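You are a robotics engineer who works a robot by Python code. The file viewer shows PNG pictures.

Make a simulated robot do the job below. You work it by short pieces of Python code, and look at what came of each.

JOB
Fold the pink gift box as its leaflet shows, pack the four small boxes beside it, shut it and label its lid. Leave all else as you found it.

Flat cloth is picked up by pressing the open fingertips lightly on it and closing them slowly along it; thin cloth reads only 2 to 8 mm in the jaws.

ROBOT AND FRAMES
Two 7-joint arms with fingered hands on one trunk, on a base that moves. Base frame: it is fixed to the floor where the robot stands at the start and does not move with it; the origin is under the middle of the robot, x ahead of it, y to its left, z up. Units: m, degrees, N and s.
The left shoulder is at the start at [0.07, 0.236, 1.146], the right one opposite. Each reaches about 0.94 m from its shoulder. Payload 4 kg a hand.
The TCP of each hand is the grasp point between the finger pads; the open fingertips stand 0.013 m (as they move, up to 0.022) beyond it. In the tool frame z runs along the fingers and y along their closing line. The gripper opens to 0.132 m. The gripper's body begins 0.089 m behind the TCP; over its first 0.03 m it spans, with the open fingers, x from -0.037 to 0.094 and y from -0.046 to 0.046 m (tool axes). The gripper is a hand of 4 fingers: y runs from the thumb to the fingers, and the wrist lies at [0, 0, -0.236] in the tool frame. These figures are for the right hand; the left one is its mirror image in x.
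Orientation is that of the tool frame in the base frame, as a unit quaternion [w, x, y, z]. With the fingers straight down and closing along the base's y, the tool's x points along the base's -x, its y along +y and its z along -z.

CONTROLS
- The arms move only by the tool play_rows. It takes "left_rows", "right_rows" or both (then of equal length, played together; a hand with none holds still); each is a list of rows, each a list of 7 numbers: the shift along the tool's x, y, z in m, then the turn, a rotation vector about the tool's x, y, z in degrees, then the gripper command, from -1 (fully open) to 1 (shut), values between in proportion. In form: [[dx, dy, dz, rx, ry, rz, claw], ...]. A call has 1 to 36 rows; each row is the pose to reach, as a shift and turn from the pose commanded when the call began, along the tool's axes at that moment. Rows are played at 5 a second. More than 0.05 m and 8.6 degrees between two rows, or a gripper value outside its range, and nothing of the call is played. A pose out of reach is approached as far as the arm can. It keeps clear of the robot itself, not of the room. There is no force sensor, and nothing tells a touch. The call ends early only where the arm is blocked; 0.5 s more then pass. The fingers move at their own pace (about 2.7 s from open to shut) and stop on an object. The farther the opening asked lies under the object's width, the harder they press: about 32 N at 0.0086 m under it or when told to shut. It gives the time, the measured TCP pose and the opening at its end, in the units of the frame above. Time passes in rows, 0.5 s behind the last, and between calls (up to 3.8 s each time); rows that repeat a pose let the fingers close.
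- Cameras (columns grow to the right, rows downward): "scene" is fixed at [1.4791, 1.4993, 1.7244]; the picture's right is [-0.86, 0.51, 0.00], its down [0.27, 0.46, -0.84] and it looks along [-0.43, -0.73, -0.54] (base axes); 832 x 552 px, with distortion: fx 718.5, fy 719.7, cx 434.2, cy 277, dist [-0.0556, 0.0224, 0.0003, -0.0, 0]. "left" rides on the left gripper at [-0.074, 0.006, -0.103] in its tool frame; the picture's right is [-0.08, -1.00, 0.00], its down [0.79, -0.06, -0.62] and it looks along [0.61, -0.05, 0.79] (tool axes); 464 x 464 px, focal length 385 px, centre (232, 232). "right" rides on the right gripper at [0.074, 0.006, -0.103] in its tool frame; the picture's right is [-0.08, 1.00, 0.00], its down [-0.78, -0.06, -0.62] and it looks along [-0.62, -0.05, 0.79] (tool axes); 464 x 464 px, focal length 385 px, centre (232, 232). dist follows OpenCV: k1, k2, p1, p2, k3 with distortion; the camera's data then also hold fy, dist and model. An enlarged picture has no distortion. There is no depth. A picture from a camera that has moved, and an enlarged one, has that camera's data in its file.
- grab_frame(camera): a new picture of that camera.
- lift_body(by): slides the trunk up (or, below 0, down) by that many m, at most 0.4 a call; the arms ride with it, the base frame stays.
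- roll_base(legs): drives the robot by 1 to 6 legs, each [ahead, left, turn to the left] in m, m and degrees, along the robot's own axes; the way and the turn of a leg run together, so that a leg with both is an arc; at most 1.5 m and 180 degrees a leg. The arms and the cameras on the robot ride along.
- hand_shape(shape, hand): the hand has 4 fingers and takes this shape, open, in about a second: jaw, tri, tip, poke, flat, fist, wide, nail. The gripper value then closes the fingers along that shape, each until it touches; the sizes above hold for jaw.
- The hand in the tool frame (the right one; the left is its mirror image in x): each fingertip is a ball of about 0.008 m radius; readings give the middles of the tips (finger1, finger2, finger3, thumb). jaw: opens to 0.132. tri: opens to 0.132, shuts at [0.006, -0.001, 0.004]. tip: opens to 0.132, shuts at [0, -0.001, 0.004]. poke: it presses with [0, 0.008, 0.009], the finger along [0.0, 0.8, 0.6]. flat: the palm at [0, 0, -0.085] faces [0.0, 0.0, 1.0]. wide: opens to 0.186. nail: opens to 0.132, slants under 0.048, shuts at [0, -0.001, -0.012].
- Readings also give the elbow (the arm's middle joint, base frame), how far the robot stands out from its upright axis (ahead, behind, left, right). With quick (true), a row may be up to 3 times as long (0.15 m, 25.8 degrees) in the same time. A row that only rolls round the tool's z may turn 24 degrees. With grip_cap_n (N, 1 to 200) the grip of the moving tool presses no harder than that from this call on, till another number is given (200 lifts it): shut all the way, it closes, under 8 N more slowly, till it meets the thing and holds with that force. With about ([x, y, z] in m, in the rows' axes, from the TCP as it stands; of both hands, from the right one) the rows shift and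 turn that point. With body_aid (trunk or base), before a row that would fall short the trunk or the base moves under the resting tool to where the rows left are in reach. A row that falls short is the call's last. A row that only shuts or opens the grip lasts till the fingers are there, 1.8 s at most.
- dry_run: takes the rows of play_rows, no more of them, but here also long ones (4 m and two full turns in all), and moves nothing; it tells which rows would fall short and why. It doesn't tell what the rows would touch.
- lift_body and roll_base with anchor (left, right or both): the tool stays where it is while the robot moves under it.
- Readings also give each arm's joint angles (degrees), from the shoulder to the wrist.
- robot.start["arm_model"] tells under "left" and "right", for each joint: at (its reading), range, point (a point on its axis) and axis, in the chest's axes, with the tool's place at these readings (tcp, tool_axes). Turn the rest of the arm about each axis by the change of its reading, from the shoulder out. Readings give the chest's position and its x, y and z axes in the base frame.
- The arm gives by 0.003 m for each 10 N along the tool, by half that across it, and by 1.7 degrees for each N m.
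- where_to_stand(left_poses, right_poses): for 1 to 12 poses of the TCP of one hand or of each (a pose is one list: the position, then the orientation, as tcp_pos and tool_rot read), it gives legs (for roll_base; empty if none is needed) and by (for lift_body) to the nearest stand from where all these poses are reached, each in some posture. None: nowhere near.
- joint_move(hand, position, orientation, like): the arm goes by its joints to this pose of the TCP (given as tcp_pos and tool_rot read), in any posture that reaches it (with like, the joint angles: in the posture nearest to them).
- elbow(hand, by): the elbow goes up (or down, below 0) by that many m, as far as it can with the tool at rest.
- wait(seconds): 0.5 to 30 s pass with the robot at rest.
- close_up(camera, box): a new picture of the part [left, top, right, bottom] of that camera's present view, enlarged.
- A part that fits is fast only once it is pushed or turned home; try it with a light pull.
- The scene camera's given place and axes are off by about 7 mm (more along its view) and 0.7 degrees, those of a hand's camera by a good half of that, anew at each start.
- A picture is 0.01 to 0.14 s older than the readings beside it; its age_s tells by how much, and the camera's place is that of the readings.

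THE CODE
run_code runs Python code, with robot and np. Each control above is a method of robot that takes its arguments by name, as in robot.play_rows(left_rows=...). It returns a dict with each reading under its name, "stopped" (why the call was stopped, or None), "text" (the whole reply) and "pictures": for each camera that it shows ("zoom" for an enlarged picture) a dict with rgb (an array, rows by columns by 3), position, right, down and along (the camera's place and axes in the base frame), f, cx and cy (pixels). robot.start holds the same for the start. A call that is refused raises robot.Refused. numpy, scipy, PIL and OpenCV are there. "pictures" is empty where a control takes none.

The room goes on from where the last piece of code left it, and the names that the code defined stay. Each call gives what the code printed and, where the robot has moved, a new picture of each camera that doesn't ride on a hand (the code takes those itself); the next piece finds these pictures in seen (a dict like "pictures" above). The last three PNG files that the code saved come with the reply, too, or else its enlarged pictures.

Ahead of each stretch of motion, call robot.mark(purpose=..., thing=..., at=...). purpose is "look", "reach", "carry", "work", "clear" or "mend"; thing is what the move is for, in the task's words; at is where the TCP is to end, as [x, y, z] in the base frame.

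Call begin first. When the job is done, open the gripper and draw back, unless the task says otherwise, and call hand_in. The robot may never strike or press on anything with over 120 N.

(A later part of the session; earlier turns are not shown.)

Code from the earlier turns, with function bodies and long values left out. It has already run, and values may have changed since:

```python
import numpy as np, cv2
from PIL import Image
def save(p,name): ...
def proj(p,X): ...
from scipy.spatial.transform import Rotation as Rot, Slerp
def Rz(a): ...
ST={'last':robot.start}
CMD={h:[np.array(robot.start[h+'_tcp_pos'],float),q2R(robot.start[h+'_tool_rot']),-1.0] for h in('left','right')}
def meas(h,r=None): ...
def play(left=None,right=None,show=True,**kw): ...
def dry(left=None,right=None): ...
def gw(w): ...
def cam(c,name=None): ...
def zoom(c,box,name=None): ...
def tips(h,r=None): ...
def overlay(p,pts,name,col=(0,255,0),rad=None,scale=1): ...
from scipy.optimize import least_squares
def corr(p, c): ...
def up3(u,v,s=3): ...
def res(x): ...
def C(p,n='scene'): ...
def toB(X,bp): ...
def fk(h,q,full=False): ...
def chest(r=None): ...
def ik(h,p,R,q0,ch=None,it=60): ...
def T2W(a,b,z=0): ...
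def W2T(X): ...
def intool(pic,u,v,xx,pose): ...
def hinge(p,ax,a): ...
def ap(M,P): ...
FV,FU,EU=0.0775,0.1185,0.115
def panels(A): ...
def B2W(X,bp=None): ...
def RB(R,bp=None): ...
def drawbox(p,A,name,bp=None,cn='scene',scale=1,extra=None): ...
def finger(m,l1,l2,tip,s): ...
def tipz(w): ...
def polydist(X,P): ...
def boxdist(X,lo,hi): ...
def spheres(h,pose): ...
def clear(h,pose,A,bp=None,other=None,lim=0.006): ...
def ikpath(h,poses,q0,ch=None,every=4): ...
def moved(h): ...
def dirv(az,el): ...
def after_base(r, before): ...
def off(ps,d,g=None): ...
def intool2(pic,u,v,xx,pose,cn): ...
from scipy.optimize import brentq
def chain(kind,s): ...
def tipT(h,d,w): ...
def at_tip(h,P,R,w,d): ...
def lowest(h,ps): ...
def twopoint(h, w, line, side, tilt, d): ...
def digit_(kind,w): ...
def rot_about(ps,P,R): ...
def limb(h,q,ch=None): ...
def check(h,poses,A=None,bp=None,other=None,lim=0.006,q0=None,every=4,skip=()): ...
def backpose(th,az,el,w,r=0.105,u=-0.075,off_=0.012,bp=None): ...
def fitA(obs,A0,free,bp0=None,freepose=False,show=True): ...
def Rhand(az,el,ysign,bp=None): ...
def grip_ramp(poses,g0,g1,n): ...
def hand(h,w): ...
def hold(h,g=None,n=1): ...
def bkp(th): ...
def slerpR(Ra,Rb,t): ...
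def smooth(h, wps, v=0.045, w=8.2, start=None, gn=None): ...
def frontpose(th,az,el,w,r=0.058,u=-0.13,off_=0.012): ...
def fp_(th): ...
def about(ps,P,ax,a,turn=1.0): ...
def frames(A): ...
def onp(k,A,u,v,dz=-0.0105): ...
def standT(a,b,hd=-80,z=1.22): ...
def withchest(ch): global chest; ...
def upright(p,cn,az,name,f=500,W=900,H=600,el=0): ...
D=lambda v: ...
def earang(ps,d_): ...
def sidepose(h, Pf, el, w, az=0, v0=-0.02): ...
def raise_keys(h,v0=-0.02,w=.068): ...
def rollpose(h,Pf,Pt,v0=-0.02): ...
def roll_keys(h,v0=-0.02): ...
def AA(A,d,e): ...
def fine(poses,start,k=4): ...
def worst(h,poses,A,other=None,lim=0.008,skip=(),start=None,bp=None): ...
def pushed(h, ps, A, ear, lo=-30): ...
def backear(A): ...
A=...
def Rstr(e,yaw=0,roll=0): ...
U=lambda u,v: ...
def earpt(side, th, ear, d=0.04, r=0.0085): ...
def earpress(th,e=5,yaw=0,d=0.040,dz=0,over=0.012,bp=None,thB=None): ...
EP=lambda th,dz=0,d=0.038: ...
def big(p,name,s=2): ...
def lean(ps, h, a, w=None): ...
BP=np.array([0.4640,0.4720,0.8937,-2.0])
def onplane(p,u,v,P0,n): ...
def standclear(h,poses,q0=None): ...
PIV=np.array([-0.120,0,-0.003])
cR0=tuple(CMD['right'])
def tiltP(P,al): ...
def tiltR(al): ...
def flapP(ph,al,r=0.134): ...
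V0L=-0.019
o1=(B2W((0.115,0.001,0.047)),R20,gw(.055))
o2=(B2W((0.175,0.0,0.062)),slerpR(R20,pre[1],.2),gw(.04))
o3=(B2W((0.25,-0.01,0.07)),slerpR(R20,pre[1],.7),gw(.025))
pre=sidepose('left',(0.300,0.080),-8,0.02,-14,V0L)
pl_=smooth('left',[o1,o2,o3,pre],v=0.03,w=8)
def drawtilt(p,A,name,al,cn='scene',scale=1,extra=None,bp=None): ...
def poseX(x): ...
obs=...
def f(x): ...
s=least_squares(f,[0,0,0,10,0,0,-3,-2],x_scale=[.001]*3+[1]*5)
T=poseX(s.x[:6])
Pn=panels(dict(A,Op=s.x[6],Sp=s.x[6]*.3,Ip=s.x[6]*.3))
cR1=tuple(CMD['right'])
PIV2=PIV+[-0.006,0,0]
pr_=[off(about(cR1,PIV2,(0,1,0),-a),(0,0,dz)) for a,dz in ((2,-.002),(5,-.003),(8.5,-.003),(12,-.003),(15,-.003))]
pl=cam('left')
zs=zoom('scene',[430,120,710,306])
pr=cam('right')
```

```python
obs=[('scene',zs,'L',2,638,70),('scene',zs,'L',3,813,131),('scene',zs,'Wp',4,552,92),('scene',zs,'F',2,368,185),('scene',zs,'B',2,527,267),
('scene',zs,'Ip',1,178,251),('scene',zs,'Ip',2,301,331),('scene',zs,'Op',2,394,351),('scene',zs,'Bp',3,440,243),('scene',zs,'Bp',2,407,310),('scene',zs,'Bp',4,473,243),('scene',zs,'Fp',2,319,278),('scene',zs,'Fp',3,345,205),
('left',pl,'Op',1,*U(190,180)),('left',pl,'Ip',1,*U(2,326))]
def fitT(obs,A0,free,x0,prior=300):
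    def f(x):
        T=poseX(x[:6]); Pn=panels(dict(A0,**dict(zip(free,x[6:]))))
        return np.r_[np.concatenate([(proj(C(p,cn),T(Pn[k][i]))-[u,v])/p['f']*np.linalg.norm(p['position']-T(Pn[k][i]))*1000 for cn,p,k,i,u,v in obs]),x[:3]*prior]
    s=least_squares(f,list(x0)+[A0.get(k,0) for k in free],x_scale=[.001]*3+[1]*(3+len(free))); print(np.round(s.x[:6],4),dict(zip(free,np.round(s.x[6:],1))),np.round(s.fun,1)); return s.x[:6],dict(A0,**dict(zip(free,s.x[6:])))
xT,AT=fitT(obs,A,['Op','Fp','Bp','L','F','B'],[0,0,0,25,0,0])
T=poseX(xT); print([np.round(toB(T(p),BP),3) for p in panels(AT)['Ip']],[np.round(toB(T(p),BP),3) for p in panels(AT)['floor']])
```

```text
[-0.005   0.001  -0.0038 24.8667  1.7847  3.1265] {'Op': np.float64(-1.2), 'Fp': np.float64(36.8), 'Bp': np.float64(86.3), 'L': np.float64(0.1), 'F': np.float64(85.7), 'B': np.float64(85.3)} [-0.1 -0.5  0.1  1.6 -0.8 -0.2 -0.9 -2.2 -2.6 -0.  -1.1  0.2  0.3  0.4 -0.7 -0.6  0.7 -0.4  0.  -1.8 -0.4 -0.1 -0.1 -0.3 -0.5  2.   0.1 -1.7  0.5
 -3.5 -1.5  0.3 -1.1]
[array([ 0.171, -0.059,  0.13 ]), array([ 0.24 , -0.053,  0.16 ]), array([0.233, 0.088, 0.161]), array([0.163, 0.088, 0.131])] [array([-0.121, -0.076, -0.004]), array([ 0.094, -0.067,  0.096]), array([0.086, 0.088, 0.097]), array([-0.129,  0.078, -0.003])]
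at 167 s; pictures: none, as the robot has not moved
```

```python
A.update(F=86,B=86,L=0,Fp=37,Bp=86,Op=0)
def mkM(x):
    R=Rz(BP[3])@Rot.from_euler('zyx',[x[5],-x[3],x[4]],degrees=True).as_matrix()@Rz(-BP[3]); T=poseX(x); bp=BP.copy()
    return (lambda ps:(T(toB(ps[0],bp)),R@ps[1],ps[2])),(lambda ps:(B2W((0,0,0),bp)+R.T@(ps[0]-T((0,0,0))),R.T@ps[1],ps[2]))
M,Mi=mkM(xT)
print('left now in flat frame',np.round(toB(Mi(tuple(CMD['left']))[0],BP),3))
def topgap(ps,ear,a):
    # least gap between the hand and the ear's upper/outer rim at angle a
    X,r,n=spheres('left',ps); P=B2W(panels(dict(A,**{ear:a}))[ear]); E=np.concatenate([np.linspace(P[i],P[i+1],12) for i in (2,3,4)])
    d=np.linalg.norm(X[:,None]-E[None],axis=2).min(1)-r; return round(d.min()*1000),str(n[d.argmin()])
res=[]
for e in (20,30,40):
 for yaw in (0,10,20):
  for ro in (-90,-70,-50):
   for z in (0.032,):
    R=Rstr(e,yaw,ro)
    v=brentq(lambda v:(pushed('left',(B2W((0.072,v,z)),R,gw(.004)),A,'Fp') or (0,))[0]-157,-0.06,0.0,xtol=5e-4)
    ps_=(B2W((0.072,v,z)),R,gw(.004)); c=[s for s in clear('left',ps_,dict(A,Fp=170,Bp=130),lim=0.016) if '/Fp' not in s and '/Bp' not in s and 'table' not in s]
    q,er,_=ik('left',*M(ps_)[:2],ST['last']['left_joint angles'])
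    print(e,yaw,ro,'y',np.round(Rz(-BP[3])@R[:,1],1),round(v,3),pushed('left',ps_,A,'Fp'),topgap(ps_,'Fp',157),c,round(er,3))
```

```text
left now in flat frame [ 0.3   -0.039 -0.121]
20 0 -90 y [ 0.3 -0.  -0.9] -0.027 (158, 'f1tip', np.float64(0.052), np.float64(0.019)) (14, 'f1tip') ['f1/floor 1', 'f1tip/floor 9', 'f2/floor 1', 'f2tip/floor 9', 'f3/floor 1', 'f3tip/floor 9', 'f1/Op 1', 'f2/Op 1', 'f3/Op 1'] 0.13
20 0 -70 y [ 0.3 -0.3 -0.9] -0.025 (156, 'f1tip', np.float64(0.055), np.float64(0.027)) (11, 'f1tip') ['f1/floor 11', 'f2/floor 3', 'f2tip/floor 10', 'f3/floor -3', 'f3tip/floor 2', 'f1/F 10', 'f1/Op 11', 'f2/Op 3', 'f3/Op -4'] 0.079
20 0 -50 y [ 0.3 -0.6 -0.7] -0.021 (156, 'f1', np.float64(0.04), np.float64(0.03)) (9, 'f1tip') ['f2/floor 8', 'f2tip/floor 12', 'f3/floor -6', 'f3tip/floor -1', 'f1/F 8', 'f2/Op 9', 'f3/Op -5'] 0.055
20 10 -90 y [ 0.3  0.1 -0.9] -0.029 (158, 'f1tip', np.float64(0.047), np.float64(0.019)) (18, 'f1tip') ['f1/floor 2', 'f1tip/floor 9', 'f2/floor 1', 'f2tip/floor 9', 'f3/floor 1', 'f3tip/floor 9', 'f1/Op 1', 'f2/Op 1', 'f3/Op 1'] 0.167
20 10 -70 y [ 0.4 -0.3 -0.9] -0.026 (156, 'f1tip', np.float64(0.051), np.float64(0.027)) (15, 'f1tip') ['f1/floor 11', 'f2/floor 4', 'f2tip/floor 10', 'f3/floor -4', 'f3tip/floor 2', 'f1/Op 11', 'f2/Op 3', 'f3/Op -4'] 0.108
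20 10 -50 y [ 0.4 -0.6 -0.7] -0.025 (156, 'f1tip', np.float64(0.054), np.float64(0.035)) (12, 'f1tip') ['f2/floor 8', 'f2tip/floor 12', 'f3/floor -6', 'f3tip/floor -1', 'f1/F 12', 'f2/Op 9', 'f3/Op -5'] 0.072
20 20 -90 y [ 0.3  0.1 -0.9] -0.032 (158, 'f1tip', np.float64(0.043), np.float64(0.019)) (16, 'thtip') ['f1/floor 2', 'f1tip/floor 9', 'f2/floor 1', 'f2tip/floor 9', 'f3/floor 1', 'f3tip/floor 9', 'f1/Op 1', 'f2/Op 1', 'f3/Op 4'] 0.158
20 20 -70 y [ 0.4 -0.2 -0.9] -0.028 (158, 'f1tip', np.float64(0.045), np.float64(0.027)) (20, 'f1tip') ['f1/floor 12', 'f2/floor 4', 'f2tip/floor 10', 'f3/floor -4', 'f3tip/floor 2', 'f1/Op 11', 'f2/Op 3', 'f3/Op -4'] 0.12
20 20 -50 y [ 0.5 -0.5 -0.7] -0.027 (158, 'f1tip', np.float64(0.049), np.float64(0.035)) (17, 'f1tip') ['f2/floor 8', 'f2tip/floor 12', 'f3/floor -6', 'f3tip/floor -1', 'f1/F 15', 'f2/Op 9', 'f3/Op -5'] 0.099
30 0 -90 y [ 0.5 -0.  -0.9] -0.028 (158, 'f1tip', np.float64(0.05), np.float64(0.019)) (16, 'f1tip') ['f1/floor 6', 'f1tip/floor 10', 'f2/floor 6', 'f2tip/floor 10', 'f3/floor 6', 'f3tip/floor 10', 'f1/Op 10', 'f2/Op 10', 'f3/Op 10'] 0.141
30 0 -70 y [ 0.5 -0.3 -0.8] -0.025 (156, 'f1tip', np.float64(0.055), np.float64(0.026)) (12, 'f1tip') ['f1/floor 14', 'f2/floor 7', 'f2tip/floor 11', 'f3/floor 1', 'f3tip/floor 4', 'f1/F 11', 'f2/Op 12', 'f3/Op 4'] 0.14
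30 0 -50 y [ 0.4 -0.6 -0.7] -0.021 (156, 'f1', np.float64(0.04), np.float64(0.032)) (9, 'f1tip') ['f2/floor 11', 'f2tip/floor 14', 'f3/floor -2', 'f3tip/floor 1', 'f1/F 8', 'f3/Op 3'] 0.068
30 10 -90 y [ 0.5  0.1 -0.9] -0.03 (156, 'f1tip', np.float64(0.046), np.float64(0.019)) (17, 'thtip') ['f1/floor 6', 'f1tip/floor 10', 'f2/floor 6', 'f2tip/floor 10', 'f3/floor 6', 'f3tip/floor 10', 'f1/Op 9', 'f2/Op 10', 'f3/Op 10'] 0.164
30 10 -70 y [ 0.5 -0.3 -0.8] -0.026 (158, 'f1tip', np.float64(0.049), np.float64(0.026)) (16, 'f1tip') ['f1/floor 14', 'f2/floor 7', 'f2tip/floor 11', 'f3/floor 1', 'f3tip/floor 4', 'f2/Op 12', 'f3/Op 5'] 0.127
30 10 -50 y [ 0.5 -0.6 -0.7] -0.025 (158, 'f1tip', np.float64(0.054), np.float64(0.034)) (12, 'f1tip') ['f2/floor 11', 'f2tip/floor 14', 'f3/floor -2', 'f3tip/floor 1', 'f1/F 12', 'f3/Op 3'] 0.095
30 20 -90 y [ 0.5  0.2 -0.9] -0.032 (156, 'f1tip', np.float64(0.042), np.float64(0.019)) (14, 'thtip') ['f1/floor 6', 'f1tip/floor 10', 'f2/floor 6', 'f2tip/floor 10', 'f3/floor 6', 'f3tip/floor 10', 'f1/Op 9', 'f2/Op 10', 'f3/Op 11'] 0.17
30 20 -70 y [ 0.6 -0.2 -0.8] -0.028 (156, 'f1tip', np.float64(0.045), np.float64(0.026)) (20, 'thtip') ['f1/floor 14', 'f2/floor 7', 'f2tip/floor 11', 'f3/floor 1', 'f3tip/floor 4', 'f2/Op 12', 'f3/Op 5'] 0.122
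30 20 -50 y [ 0.6 -0.5 -0.7] -0.027 (156, 'f1tip', np.float64(0.05), np.float64(0.034)) (16, 'f1tip') ['f2/floor 11', 'f2tip/floor 14', 'f3/floor -2', 'f3tip/floor 1', 'f1/F 16', 'f3/Op 3'] 0.124
40 0 -90 y [ 0.6 -0.  -0.8] -0.029 (158, 'f1tip', np.float64(0.047), np.float64(0.019)) (18, 'f1tip') ['f1/floor 10', 'f1tip/floor 12', 'f2/floor 10', 'f2tip/floor 12', 'f3/floor 10', 'f3tip/floor 12'] 0.104
40 0 -70 y [ 0.6 -0.3 -0.7] -0.025 (158, 'f1tip', np.float64(0.053), np.float64(0.026)) (12, 'f1tip') ['f2/floor 11', 'f2tip/floor 13', 'f3/floor 5', 'f3tip/floor 7', 'f1/F 11', 'f3/Op 11'] 0.094
40 0 -50 y [ 0.5 -0.6 -0.6] -0.021 (156, 'f1', np.float64(0.041), np.float64(0.033)) (8, 'f1tip') ['f2/floor 14', 'f2tip/floor 15', 'f3/floor 3', 'f3tip/floor 4', 'f1/F 9', 'f3/Op 9'] 0.073
40 10 -90 y [ 0.6  0.1 -0.8] -0.031 (158, 'f1tip', np.float64(0.043), np.float64(0.019)) (15, 'thtip') ['f1/floor 10', 'f1tip/floor 12', 'f2/floor 10', 'f2tip/floor 12', 'f3/floor 10', 'f3tip/floor 12', 'f1/Op 15'] 0.138
40 10 -70 y [ 0.7 -0.2 -0.7] -0.027 (156, 'f1tip', np.float64(0.049), np.float64(0.026)) (17, 'f1tip') ['f2/floor 11', 'f2tip/floor 13', 'f3/floor 5', 'f3tip/floor 7', 'f3/Op 12'] 0.16
40 10 -50 y [ 0.6 -0.5 -0.6] -0.025 (156, 'f1tip', np.float64(0.055), np.float64(0.032)) (11, 'f1tip') ['f2/floor 14', 'f2tip/floor 15', 'f3/floor 3', 'f3tip/floor 4', 'f1/F 12', 'f3/Op 9'] 0.092
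40 20 -90 y [ 0.6  0.2 -0.8] -0.034 (158, 'f1tip', np.float64(0.039), np.float64(0.02)) (11, 'thtip') ['f1/floor 10', 'f1tip/floor 12', 'f2/floor 10', 'f2tip/floor 12', 'f3/floor 10', 'f3tip/floor 12', 'f1tip/F 16', 'f1/Op 15'] 0.15
40 20 -70 y [ 0.7 -0.1 -0.7] -0.029 (158, 'f1tip', np.float64(0.044), np.float64(0.026)) (18, 'thtip') ['f2/floor 11', 'f2tip/floor 13', 'f3/floor 5', 'f3tip/floor 7', 'f3/Op 13'] 0.127
40 20 -50 y [ 0.7 -0.4 -0.6] -0.026 (158, 'f1tip', np.float64(0.05), np.float64(0.032)) (15, 'f1tip') ['f2/floor 14', 'f2tip/floor 15', 'f3/floor 3', 'f3tip/floor 4', 'f1/F 16', 'f3/Op 10'] 0.069
at 167 s; pictures: none, as the robot has not moved
```

```python
for e in (15,25,35):
 for yaw in (0,12):
  for ro in (90,70,50):
    z=0.032; R=Rstr(e,yaw,ro)
    v=brentq(lambda v:(pushed('left',(B2W((0.072,v,z)),R,gw(.004)),A,'Fp') or (0,))[0]-157,-0.06,0.0,xtol=5e-4)
    ps_=(B2W((0.072,v,z)),R,gw(.004)); c=[s for s in clear('left',ps_,dict(A,Fp=170,Bp=130),lim=0.014) if '/Fp' not in s and '/Bp' not in s and 'table' not in s]
    q,er,_=ik('left',*M(ps_)[:2],ST['last']['left_joint angles']); pu=pushed('left',ps_,A,'Fp')
    print(e,yaw,ro,round(v,3),pu[:2],float(pu[2]),float(pu[3]),topgap(ps_,'Fp',157),pushed('left',ps_,A,'Bp',60)[:2],c,np.round(q).astype(int),round(er,3))
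```

```text
Traceback (most recent call last):
  File "code121", line 8, in <module>
    print(e,yaw,ro,round(v,3),pu[:2],float(pu[2]),float(pu[3]),topgap(ps_,'Fp',157),pushed('left',ps_,A,'Bp',60)[:2],c,np.round(q).astype(int),round(er,3))
                                                                                    ~~~~~~~~~~~~~~~~~~~~~~~~~~~~^^^^
TypeError: 'NoneType' object is not subscriptable
at 167 s; pictures: none, as the robot has not moved
```

```python
for e in (15,25,35):
 for yaw in (0,12):
  for ro in (90,70,50):
    z=0.032; R=Rstr(e,yaw,ro)
    v=brentq(lambda v:(pushed('left',(B2W((0.072,v,z)),R,gw(.004)),A,'Fp') or (0,))[0]-157,-0.06,0.0,xtol=5e-4)
    ps_=(B2W((0.072,v,z)),R,gw(.004)); c=[s for s in clear('left',ps_,dict(A,Fp=170,Bp=130),lim=0.014) if '/Fp' not in s and '/Bp' not in s and 'table' not in s]
    q,er,_=ik('left',*M(ps_)[:2],ST['last']['left_joint angles']); pu=pushed('left',ps_,A,'Fp')
    print(e,yaw,ro,round(v,3),pu[:2],float(pu[2]),float(pu[3]),topgap(ps_,'Fp',157),(pushed('left',ps_,A,'Bp',60) or [0])[:2],c,np.round(q).astype(int),round(er,3))
```

```text
15 0 90 -0.026 (156, 'f3tip') 0.059 0.038 (8, 'f3tip') [0] ['th/floor -2', 'thtip/floor 7', 'th/Op -3'] [ 85  42 -85  86 -55  32  52] 0.0
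15 0 70 -0.023 (156, 'f3') 0.046 0.047 (9, 'f3') [0] ['th/floor -0', 'thtip/floor 8', 'th/Op -1', 'palm/Op 9', 'palm/Sp 13'] [ 81  42 -78  86 -60  30  70] 0.0
15 0 50 -0.021 (158, 'f3') 0.042 0.037 (13, 'f3tip') (104, 'th') ['th/floor 5', 'thtip/floor 12', 'f3/F 9', 'th/Op 5', 'palm/Op 8', 'palm/Sp 11', 'palm/Ip 13'] [ 78  41 -73  86 -64  27  88] 0.0
15 12 90 -0.027 (158, 'f3tip') 0.053 0.038 (12, 'f3') (64, 'palm') ['th/floor -3', 'thtip/floor 7', 'th/Op -3'] [ 77  48 -75  99 -51  15  60] 0.0
15 12 70 -0.026 (156, 'f3tip') 0.051 0.03 (15, 'f3tip') (94, 'th') ['th/floor -1', 'thtip/floor 8', 'cam/Wp 5', 'th/Op -1', 'palm/Op 9', 'palm/Sp 13'] [ 73  47 -69  98 -55  14  78] 0.0
15 12 50 -0.026 (158, 'f3') 0.035 0.037 (17, 'f3tip') (106, 'th') ['th/floor 5', 'thtip/floor 12', 'f3/F 12', 'th/Op 6', 'palm/Op 8', 'palm/Sp 12', 'palm/Ip 13'] [ 69  46 -63  98 -59  12  97] 0.0
25 0 90 -0.025 (156, 'f3tip') 0.06 0.037 (7, 'f3tip') [0] ['th/floor 5', 'thtip/floor 9', 'th/Op 6'] [ 92  38 -89  86 -61  28  54] 0.0
25 0 70 -0.022 (158, 'f3') 0.048 0.048 (7, 'f3') [0] ['th/floor 7', 'thtip/floor 10', 'th/Op 8'] [ 87  38 -82  86 -66  25  72] 0.0
25 0 50 -0.02 (158, 'f3') 0.043 0.038 (10, 'f3') (102, 'th') ['th/floor 11', 'thtip/floor 13', 'f3/F 10', 'th/Op 14'] [ 84  38 -76  85 -71  22  90] 0.0
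25 12 90 -0.026 (156, 'f3tip') 0.055 0.037 (10, 'f3') (66, 'palm') ['th/floor 5', 'thtip/floor 9', 'cam/Wp 2', 'th/Op 6'] [ 84  44 -79  98 -59  11  64] 0.0
25 12 70 -0.026 (156, 'f3tip') 0.051 0.029 (11, 'f3') (90, 'th') ['th/floor 7', 'thtip/floor 10', 'cam/Wp 5', 'th/Op 8'] [ 80  43 -73  97 -63   9  82] 0.0
25 12 50 -0.025 (156, 'f3') 0.037 0.038 (14, 'f3') (106, 'th') ['th/floor 11', 'thtip/floor 13', 'f3/F 13'] [ 77  42 -67  97 -67   7 101] 0.0
35 0 90 -0.025 (158, 'f3tip') 0.061 0.035 (5, 'f3') [0] ['th/floor 9', 'thtip/floor 12'] [ 97  33 -92  84 -67  24  56] 0.0
35 0 70 -0.021 (156, 'f3') 0.052 0.048 (6, 'f3') [0] ['th/floor 11', 'thtip/floor 13'] [ 92  33 -85  84 -73  21  74] 0.0
35 0 50 -0.019 (156, 'f3') 0.045 0.039 (5, 'f3') (102, 'th') ['f3/F 11'] [ 89  33 -79  84 -77  17  93] 0.0
35 12 90 -0.026 (158, 'f3tip') 0.056 0.035 (7, 'f3') (64, 'palm') ['th/floor 9', 'thtip/floor 12', 'cam/Wp -2'] [ 90  38 -83  95 -67   9  68] 0.0
35 12 70 -0.024 (158, 'f3') 0.045 0.048 (8, 'f3') (92, 'th') ['th/floor 11', 'thtip/floor 13', 'cam/Wp 7'] [ 86  37 -77  95 -72   6  86] 0.0
35 12 50 -0.024 (156, 'f3') 0.038 0.039 (9, 'f3') (106, 'th') ['f3/F 13'] [ 83  37 -71  94 -75   4 105] 0.0
at 167 s; pictures: none, as the robot has not moved
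```

```python
Re=Rstr(25,8,60); g4=gw(.004); c0f=Mi(tuple(CMD['left']))
W=[(B2W((0.316,-0.048,-0.055)),slerpR(c0f[1],Re,.35),gw(.012)),(B2W((0.308,-0.062,0.025)),slerpR(c0f[1],Re,.7),g4),(B2W((0.262,-0.075,0.052)),slerpR(c0f[1],Re,.9),g4),(B2W((0.197,-0.078,0.040)),Re,g4)]
a1=smooth('left',W,v=0.035,w=8,start=c0f)
W2=[(B2W(p),Re,g4) for p in((0.167,-0.060,0.036),(0.140,-0.039,0.035),(0.110,-0.027,0.035),(0.072,-0.0245,0.035))]
a2=smooth('left',W2,v=0.018,start=a1[-1])
print(len(a1),len(a2),worst('left',a1,A,lim=0.014,start=c0f,skip=('table',)),worst('left',a2,A,lim=0.014,start=a1[-1],skip=('table','/Fp')))
for p in a2:
    pu=pushed('left',p,A,'Fp',20); print(np.round(toB(p[0],BP),3),pu and (pu[:2],float(pu[2]),float(pu[3]),topgap(p,'Fp',pu[0])))
pl_=[M(p) for p in a1+a2]; print(standclear('left',pl_)); dry(left=pl_)
```

```text
9 8 {} {'th/Sp': (13.0, 0.2), 'th/Ip': (14.0, 0.0), 'th/Op': (11.0, 2.5), 'f3/F': (13.0, 4.5), 'th/Bp': (-4.0, 7.0), 'th/floor': (11.0, 5.5)}
[ 0.182 -0.07   0.038] ((34, 'f1tip'), 0.057, 0.052, (6, 'f1tip'))
[ 0.167 -0.06   0.036] ((52, 'f1tip'), 0.05, 0.05, (8, 'f1tip'))
[ 0.154 -0.049  0.035] ((72, 'f1tip'), 0.05, 0.048, (9, 'f1'))
[ 0.14  -0.039  0.035] ((90, 'f1tip'), 0.055, 0.047, (9, 'f1'))
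[ 0.124 -0.031  0.035] ((104, 'f1tip'), 0.063, 0.047, (5, 'f1tip'))
[ 0.107 -0.027  0.035] ((126, 'f3tip'), 0.027, 0.028, (13, 'f1tip'))
[ 0.09  -0.025  0.035] ((146, 'f3'), 0.027, 0.046, (14, 'f3'))
[ 0.072 -0.024  0.035] ((158, 'f3'), 0.041, 0.046, (9, 'f3'))
(np.float64(0.081), np.float64(0.057))
every row is in reach
left fingertips at the last pose, as now bent (base frame): [[0.473, 0.462, 1.015], [0.485, 0.443, 1.008], [0.496, 0.424, 1.002], [0.508, 0.464, 0.988]]
at 167 s; pictures: scene
```

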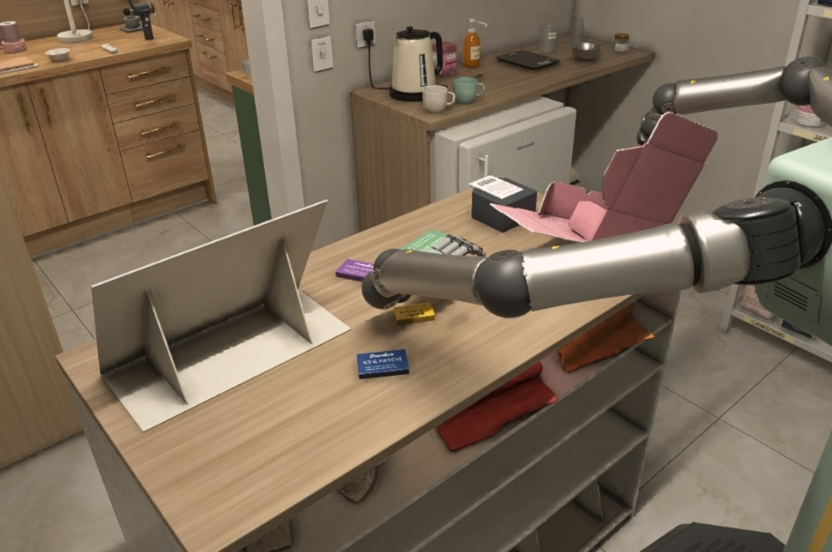

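```python
robot.mark(purpose='mend',thing='far front ear of the pink gift box',at=[float(x) for x in M(a2[-1])[0]])
r=play(left=[M(p) for p in a1])
def drawM(p,A,name,x,cn='scene',scale=1,extra=None):
    p=C(p,cn); T=poseX(x); im=np.asarray(p['rgb']).astype('uint8').copy()
    if scale!=1: im=cv2.resize(im,None,fx=scale,fy=scale,interpolation=cv2.INTER_CUBIC)
    def px(X): return tuple(int(np.clip(c,-3e4,3e4)*16) for c in (proj(p,X)+.5)*scale-.5)
    for n,P in panels(A).items():
        P=np.array([T(x_) for x_ in P])
        for a,b in zip(P,np.roll(P,1,0)):
            if min((a-p['position'])@p['along'],(b-p['position'])@p['along'])>0.02: cv2.line(im,px(a),px(b),(0,90,255),1,cv2.LINE_AA,4)
    for X in (extra if extra is not None else []): cv2.circle(im,px(X),48,(0,255,0),1,cv2.LINE_AA,4)
    Image.fromarray(im).save(name)
pl=cam('left'); zs=zoom('scene',[430,120,710,306])
drawM(pl,A,'l.png',xT,'left',2,tips('left')); drawM(zs,A,'s.png',xT,extra=tips('left'))
```

```text
t=170.1 stopped=None
 left p=[0.6127 0.401  1.0578] err=[ 3.1 -0.9 -1. ] 0.2deg w=0.0044 j=[100.2, 44.3, -92.1, 76.0, -66.0, 34.7, 76.9] el=[0.8837, 0.7306, 1.2739]
 right p=[0.3268 0.455  0.9276] err=[ 1.5 -1.   5.3] 0.2deg w=0.0118 j=[100.8, 26.7, -119.7, 68.1, -57.1, 54.0, 49.6] el=[0.0652, 0.6402, 1.2708]
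at 170 s; pictures: scene, l.png, s.png
```

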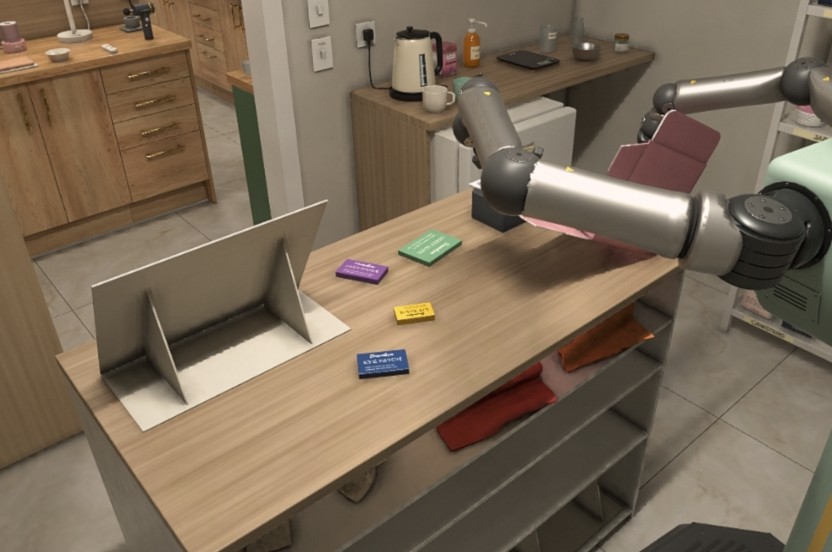

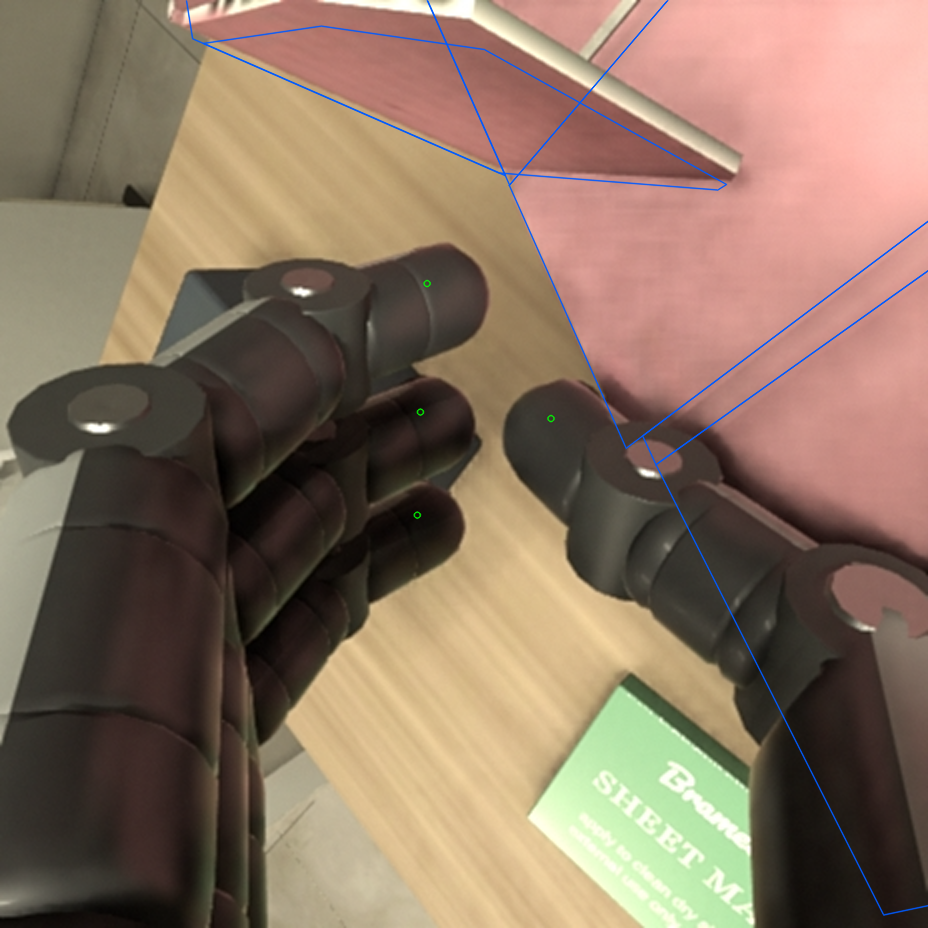

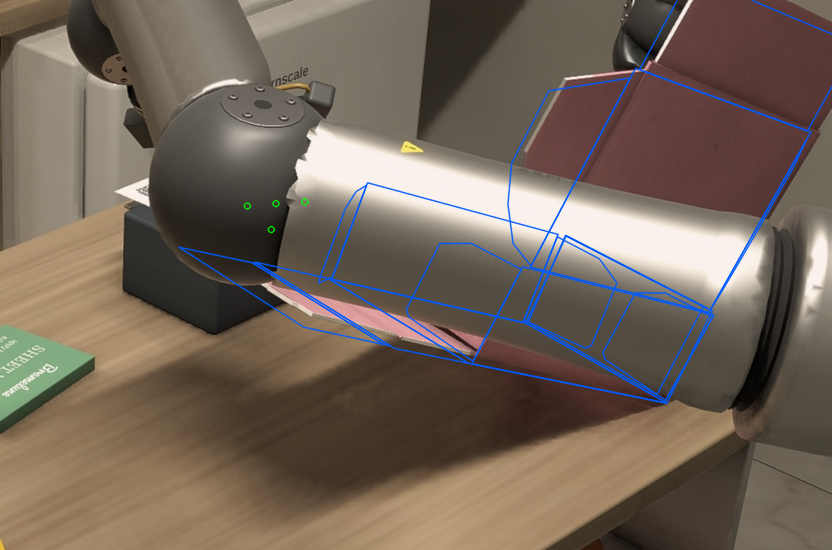

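```python
obs=[('scene',zs,'L',2,651,62),('scene',zs,'L',3,821,131),('scene',zs,'Wp',4,566,77),('scene',zs,'Ip',2,313,314),('scene',zs,'Op',2,402,339),('scene',zs,'floor',2,474,353),('scene',zs,'floor',3,664,399),
('left',pl,'Fp',2,*U(738,165)),('left',pl,'Fp',3,*U(474,8)),('left',pl,'Fp',0,*U(505,172)),('left',pl,'Fp',5,*U(176,15))]
xT2,AT=fitT(obs,A,['Op','Fp','F'],xT)
M,Mi=mkM(xT2); print(np.round([toB(Mi((t,np.eye(3),0))[0],BP) for t in tips('left')],3),clear('left',Mi((*meas('left'),CMD['left'][2])),AT,lim=0.02))
drawM(pl,AT,'l.png',xT2,'left',2,tips('left'))
```

```text
[ 0.002   0.004   0.0024 26.4896  1.3521  4.083 ] {'Op': np.float64(-0.3), 'Fp': np.float64(34.7), 'F': np.float64(84.7)} [-0.8 -1.1 -3.6 -0.  -0.8  2.2  0.2  0.4 -0.1 -0.7 -0.2  1.2  0.5  1.4  1.9  0.9 -1.9 -0.7 -0.9 -2.9 -1.8 -1.   0.6  1.2  0.7]
[[ 0.175 -0.076  0.043]
 [ 0.183 -0.094  0.032]
 [ 0.19  -0.113  0.021]
 [ 0.189 -0.082  0.015]] ['th/Op 8', 'thtip/Op 6', 'th/Sp 4', 'thtip/Sp 6', 'th/Ip 2', 'thtip/Ip 7', 'f3tip/table 16', 'th/table 5', 'thtip/table 8']
at 170 s; pictures: l.png
```

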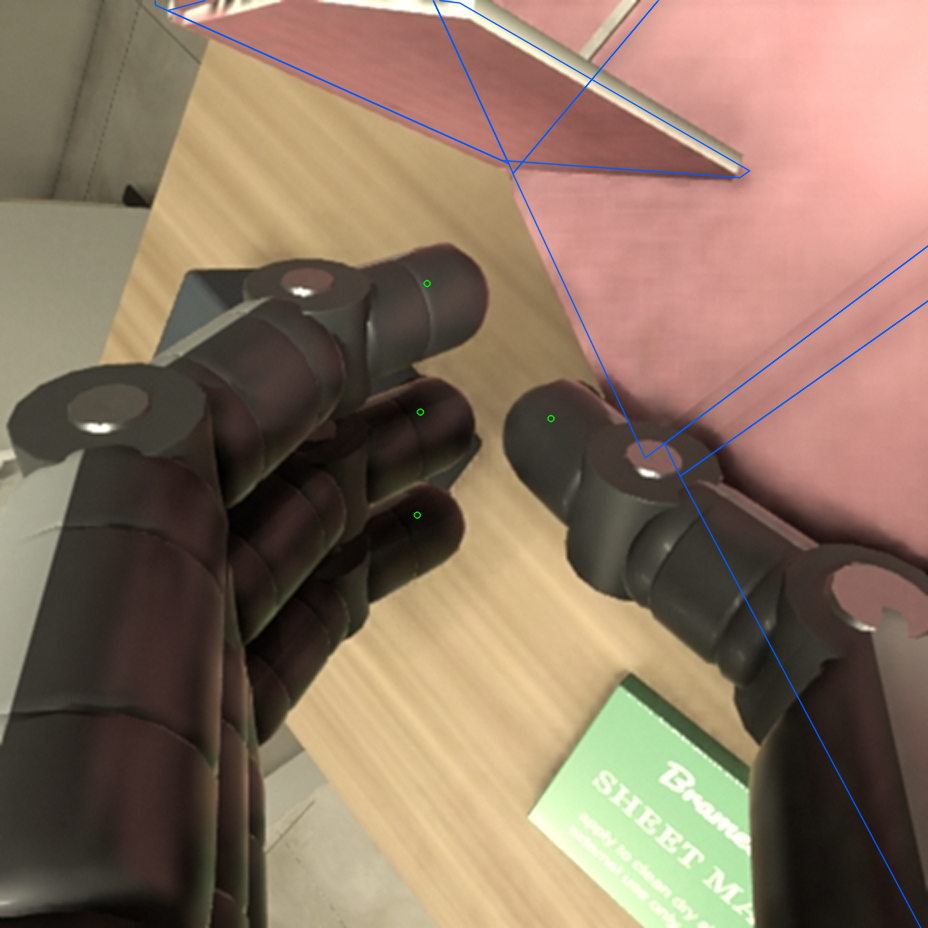

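```python
A.update(F=85,B=85.5)
c0f=Mi(tuple(CMD['left']))
W2=[(B2W(p),Re,g4) for p in((0.180,-0.076,0.036),(0.165,-0.062,0.036),(0.140,-0.043,0.035),(0.110,-0.030,0.035),(0.072,-0.027,0.035))]
a2=smooth('left',W2,v=0.018,start=c0f)
print(pushed('left',a2[-1],A,'Fp'),worst('left',a2,A,lim=0.012,start=c0f,skip=('table','/Fp')))
pl_=[M(p) for p in a2]
robot.mark(purpose='mend',thing='far front ear of the pink gift box',at=[float(x) for x in pl_[-1][0]])
r=play(left=pl_)
pl=cam('left'); zs=zoom('scene',[430,120,710,306])
drawM(pl,dict(A,Fp=157,Bp=100),'l.png',xT2,'left',2,tips('left')); drawM(zs,dict(A,Fp=157),'s.png',xT2,extra=tips('left')); pr=cam('right'); big(pr,'r.png')
```

```text
(160, 'f3', np.float64(0.04), np.float64(0.046)) {'th/Op': (8.0, -0.8), 'thtip/Op': (9.0, -0.8), 'th/Sp': (6.0, -0.8), 'thtip/Sp': (10.0, -0.8), 'th/Ip': (6.0, -0.8), 'thtip/Ip': (11.0, -0.8), 'f3/F': (11.0, 4.5), 'th/floor': (11.0, 5.5), 'th/Bp': (-1.0, 7.0)}
t=172.2 stopped=None
 left p=[0.502  0.4592 1.0117] err=[ 0.3  0.6 -1.4] 0.5deg w=0.0043 j=[92.6, 43.9, -87.2, 98.8, -57.5, 16.5, 96.0] el=[0.8844, 0.7267, 1.2407]
 right p=[0.3263 0.455  0.9272] err=[ 1.  -1.   4.9] 0.2deg w=0.0118 j=[100.8, 26.7, -119.8, 68.0, -57.1, 54.0, 49.5] el=[0.0652, 0.6402, 1.2708]
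at 172 s; pictures: scene, l.png, s.png, r.png
```

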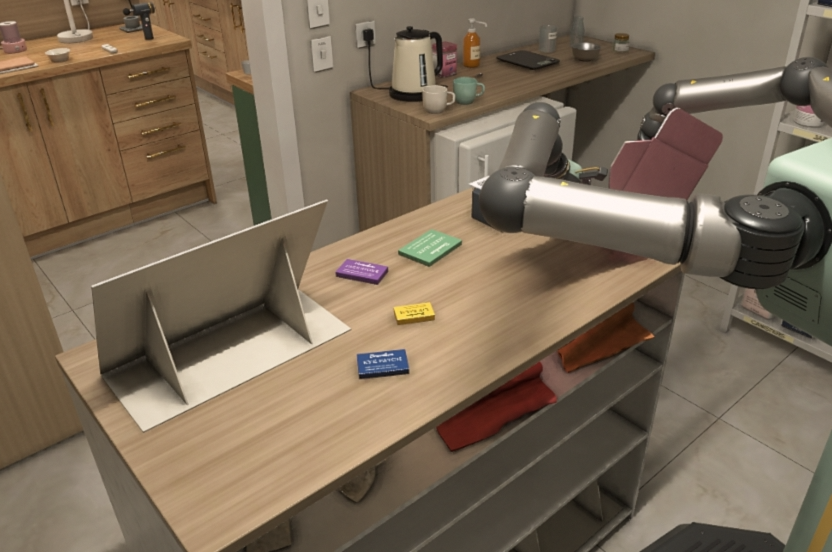

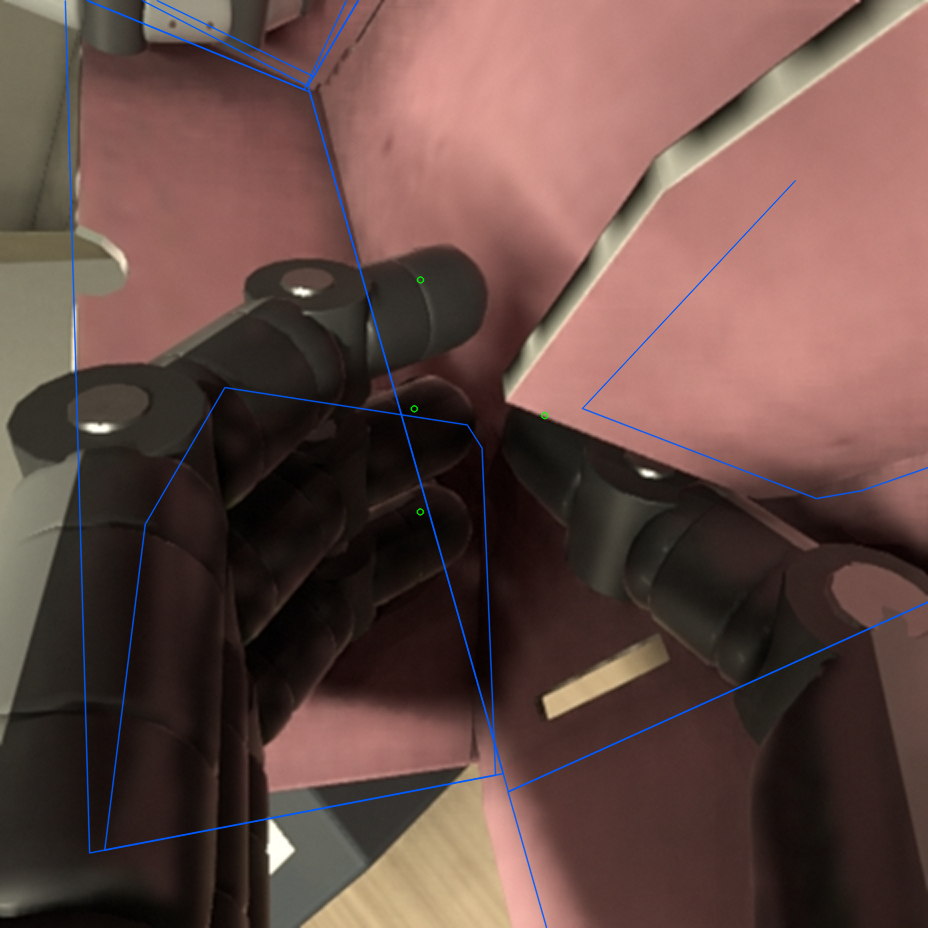

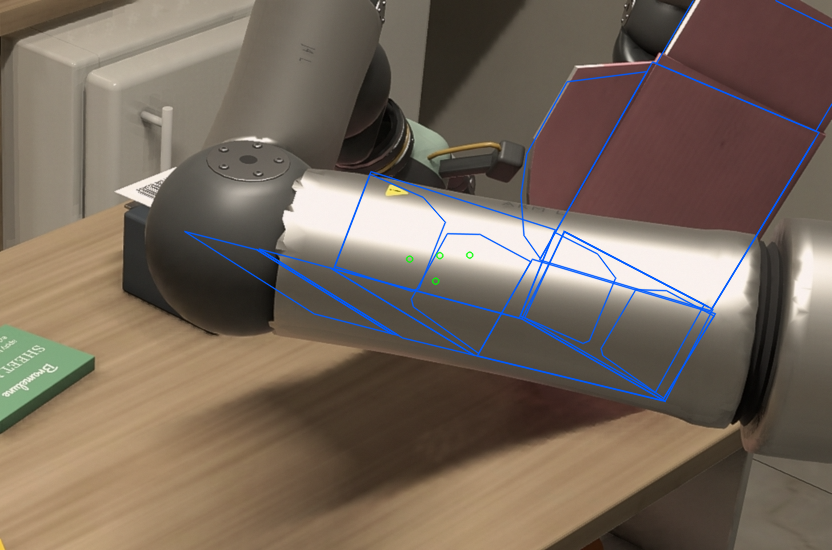

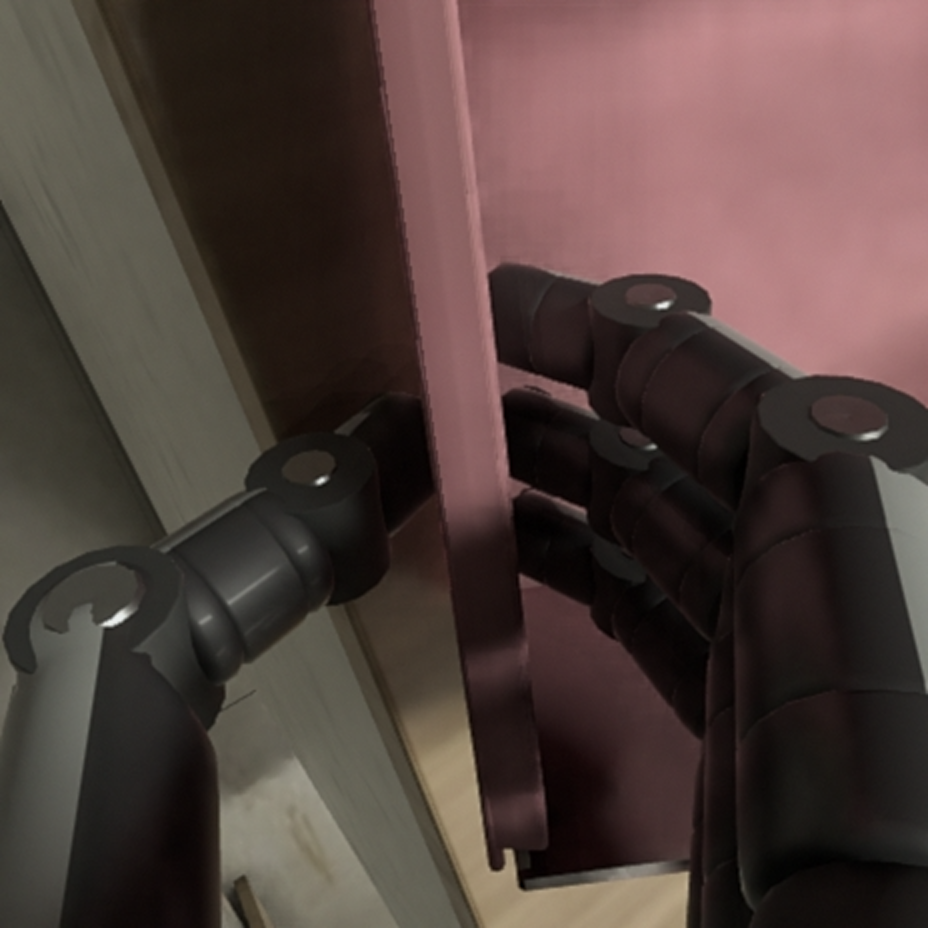

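```python
xT3=xT2.copy(); xT3[3]=28.3; M,Mi=mkM(xT3); c0f=Mi(tuple(CMD['left'])); print(np.round(toB(c0f[0],BP),3))
Rw=Rhand(180+10,-6,1); Rf=Mi((np.zeros(3),Rw,0))[1]
preF=at_tip('left',B2W((0.305,V0L,-0.038)),Rf,0.03,'f')
W=[(B2W((0.11,-0.030,0.034)),Re,g4),(B2W((0.16,-0.029,0.042)),Re,g4),(B2W((0.245,-0.024,0.062)),slerpR(Re,Rf,.15),g4),(B2W((0.315,-0.02,0.035)),slerpR(Re,Rf,.5),gw(.01)),(B2W((0.322,-0.019,-0.025)),slerpR(Re,Rf,.85),gw(.02)),preF]
a3=smooth('left',W,v=0.028,w=7.5,start=c0f)
print(len(a3),worst('left',a3,dict(A,Fp=88,Bp=86),lim=0.014,start=c0f,skip=('table','/Fp')))
pl_=[M(p) for p in a3]; print(standclear('left',pl_),np.round(toB(pl_[-1][0],BP),3)); dry(left=pl_)
robot.mark(purpose='reach',thing='far side wall of the pink gift box',at=[float(x) for x in pl_[-1][0]])
r=play(left=pl_)
pl=cam('left'); zs=zoom('scene',[430,120,710,306])
drawM(pl,dict(A,Fp=88,Bp=86),'l.png',xT3,'left',2,tips('left')); drawM(zs,dict(A,Fp=88,Bp=86),'s.png',xT3,extra=tips('left')); pr=cam('right'); big(pr,'r.png')
```

```text
[ 0.073 -0.027  0.029]
14 {'th/floor': (6.0, -0.8), 'thtip/floor': (9.0, -0.8), 'f3/F': (11.0, -0.8), 'th/Bp': (2.0, -0.8), 'th/Op': (7.0, -0.8), 'thtip/Op': (13.0, 0.2)}
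(np.float64(0.091), np.float64(0.105)) [0.28  0.013 0.148]
every row is in reach
left fingertips at the last pose, as now bent (base frame): [[0.736, 0.497, 1.051], [0.739, 0.474, 1.051], [0.743, 0.451, 1.05], [0.742, 0.474, 1.03]]
t=176.0 stopped=None
 left p=[0.7477 0.4757 1.0438] err=[3.2 0.9 2. ] 0.2deg w=0.0294 j=[72.4, 66.8, -82.8, 72.3, -34.3, 75.8, 44.9] el=[0.9641, 0.8463, 1.1815]
 right p=[0.3271 0.4551 0.9271] err=[ 1.8 -0.9  4.8] 0.2deg w=0.0118 j=[100.6, 26.6, -119.9, 67.8, -57.0, 53.9, 49.5] el=[0.0648, 0.6404, 1.2708]
at 176 s; pictures: scene, l.png, s.png, r.png
```

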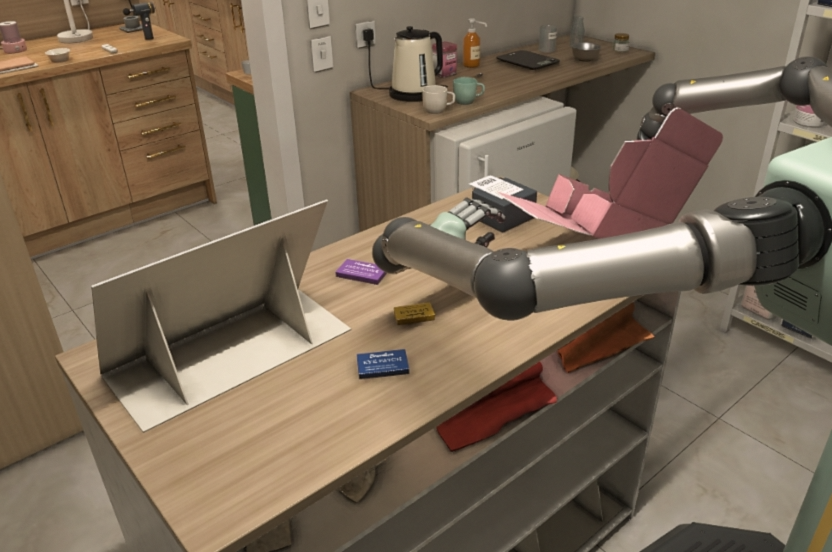

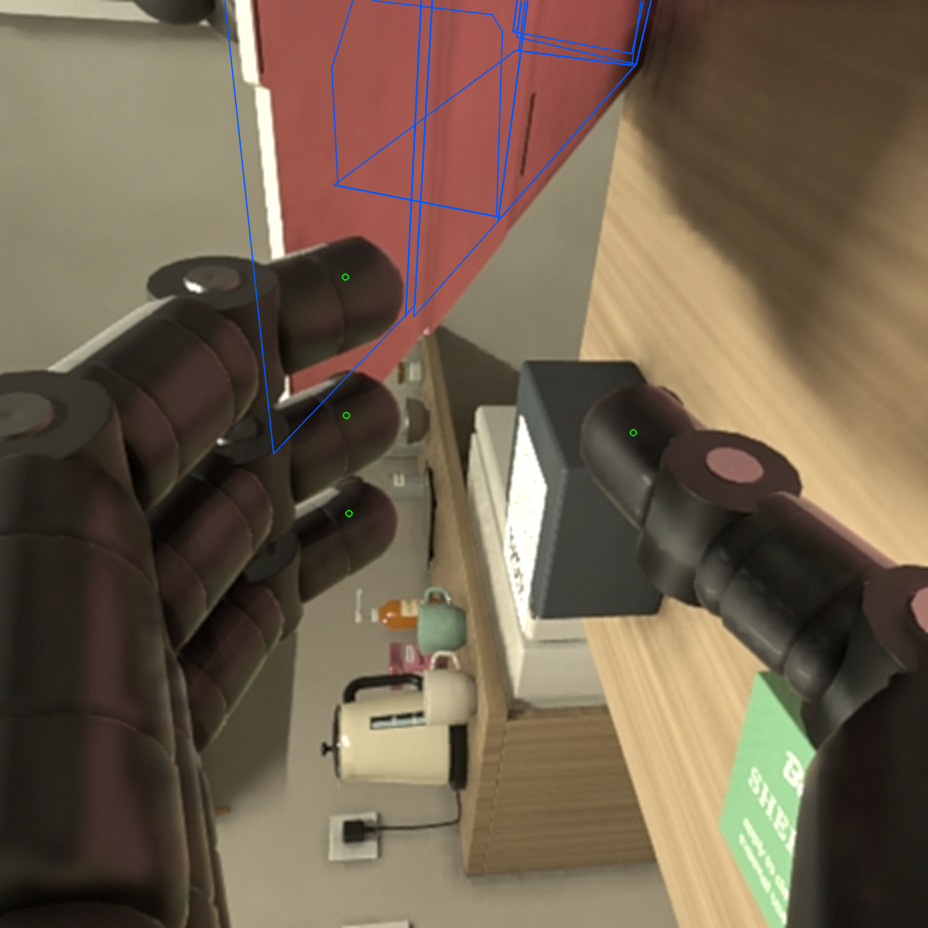

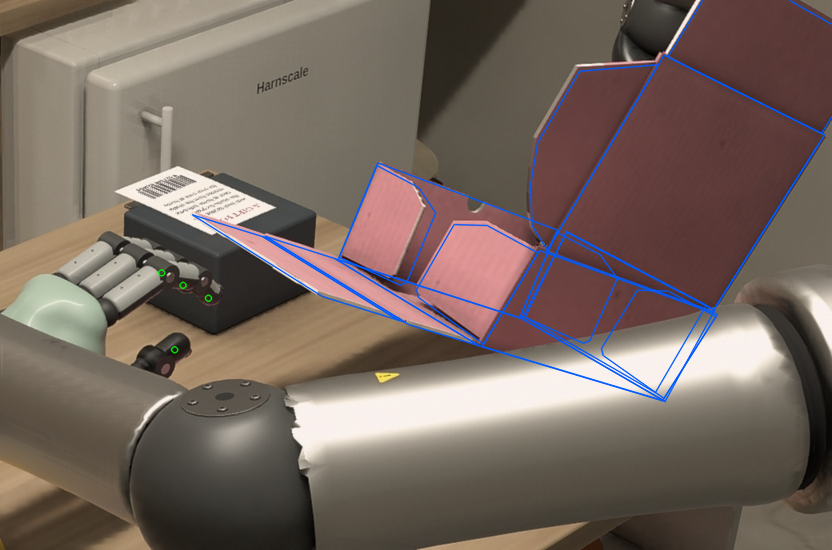

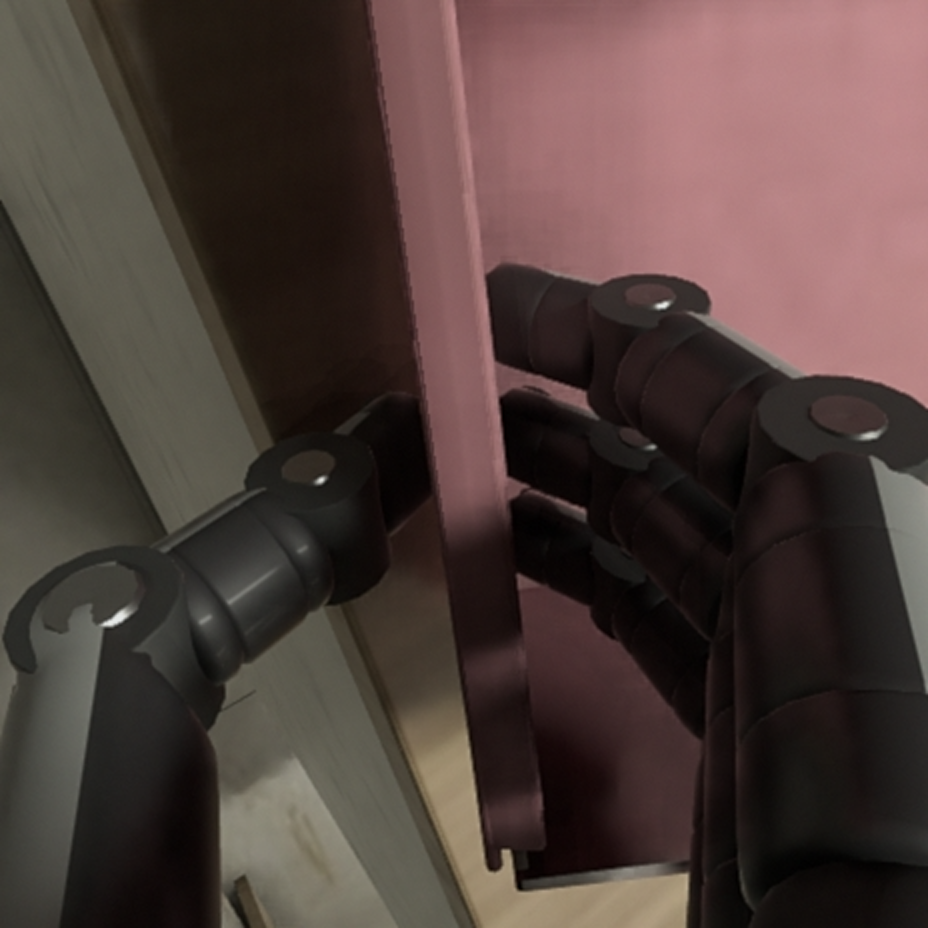

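```python
obs=[('scene',zs,'L',2,663,54),('scene',zs,'L',3,824,133),('scene',zs,'Wp',4,577,66),('scene',zs,'F',2,379,164),('scene',zs,'B',2,540,247),('scene',zs,'floor',2,481,344),('scene',zs,'floor',1,340,261),
('scene',zs,'Ip',1,194,216),('scene',zs,'Ip',2,319,294),('scene',zs,'Bp',3,455,222),('scene',zs,'Bp',2,420,285),('scene',zs,'Bp',4,488,222),('scene',zs,'Fp',3,424,207),('scene',zs,'Fp',4,413,185),('scene',zs,'Fp',1,394,277)]
xT4,AT=fitT(obs,A,['Op','Fp','Bp','F','B'],xT3,prior=500)
for k in ('Fp','Bp'):
    P=panels(AT)[k][1]; print(k,np.round(P,4),'meets flap at',np.round(np.degrees(np.arctan2(P[2]-0.0015,P[0]+.0015-FU))))
```

```text
[-0.0045  0.0026 -0.0016 28.4361  2.3791  3.6649] {'Op': np.float64(-0.8), 'Fp': np.float64(79.1), 'Bp': np.float64(85.9), 'F': np.float64(84.2), 'B': np.float64(85.3)} [-0.4 -1.6  1.1  0.5  0.5  0.6 -0.3 -0.4 -0.  -0.2 -0.4 -1.4 -1.7 -1.3 -0.7  0.4  1.6  0.   0.3  0.4 -1.1  1.9  0.   0.7  1.3 -0.5 -0.4 -1.2 -1.1
  1.7 -2.3  1.3 -0.8]
Fp [ 0.1277 -0.0122  0.0086] meets flap at 34.0
Bp [0.1198 0.0111 0.0075] meets flap at 65.0
at 176 s; pictures: none, as the robot has not moved
```

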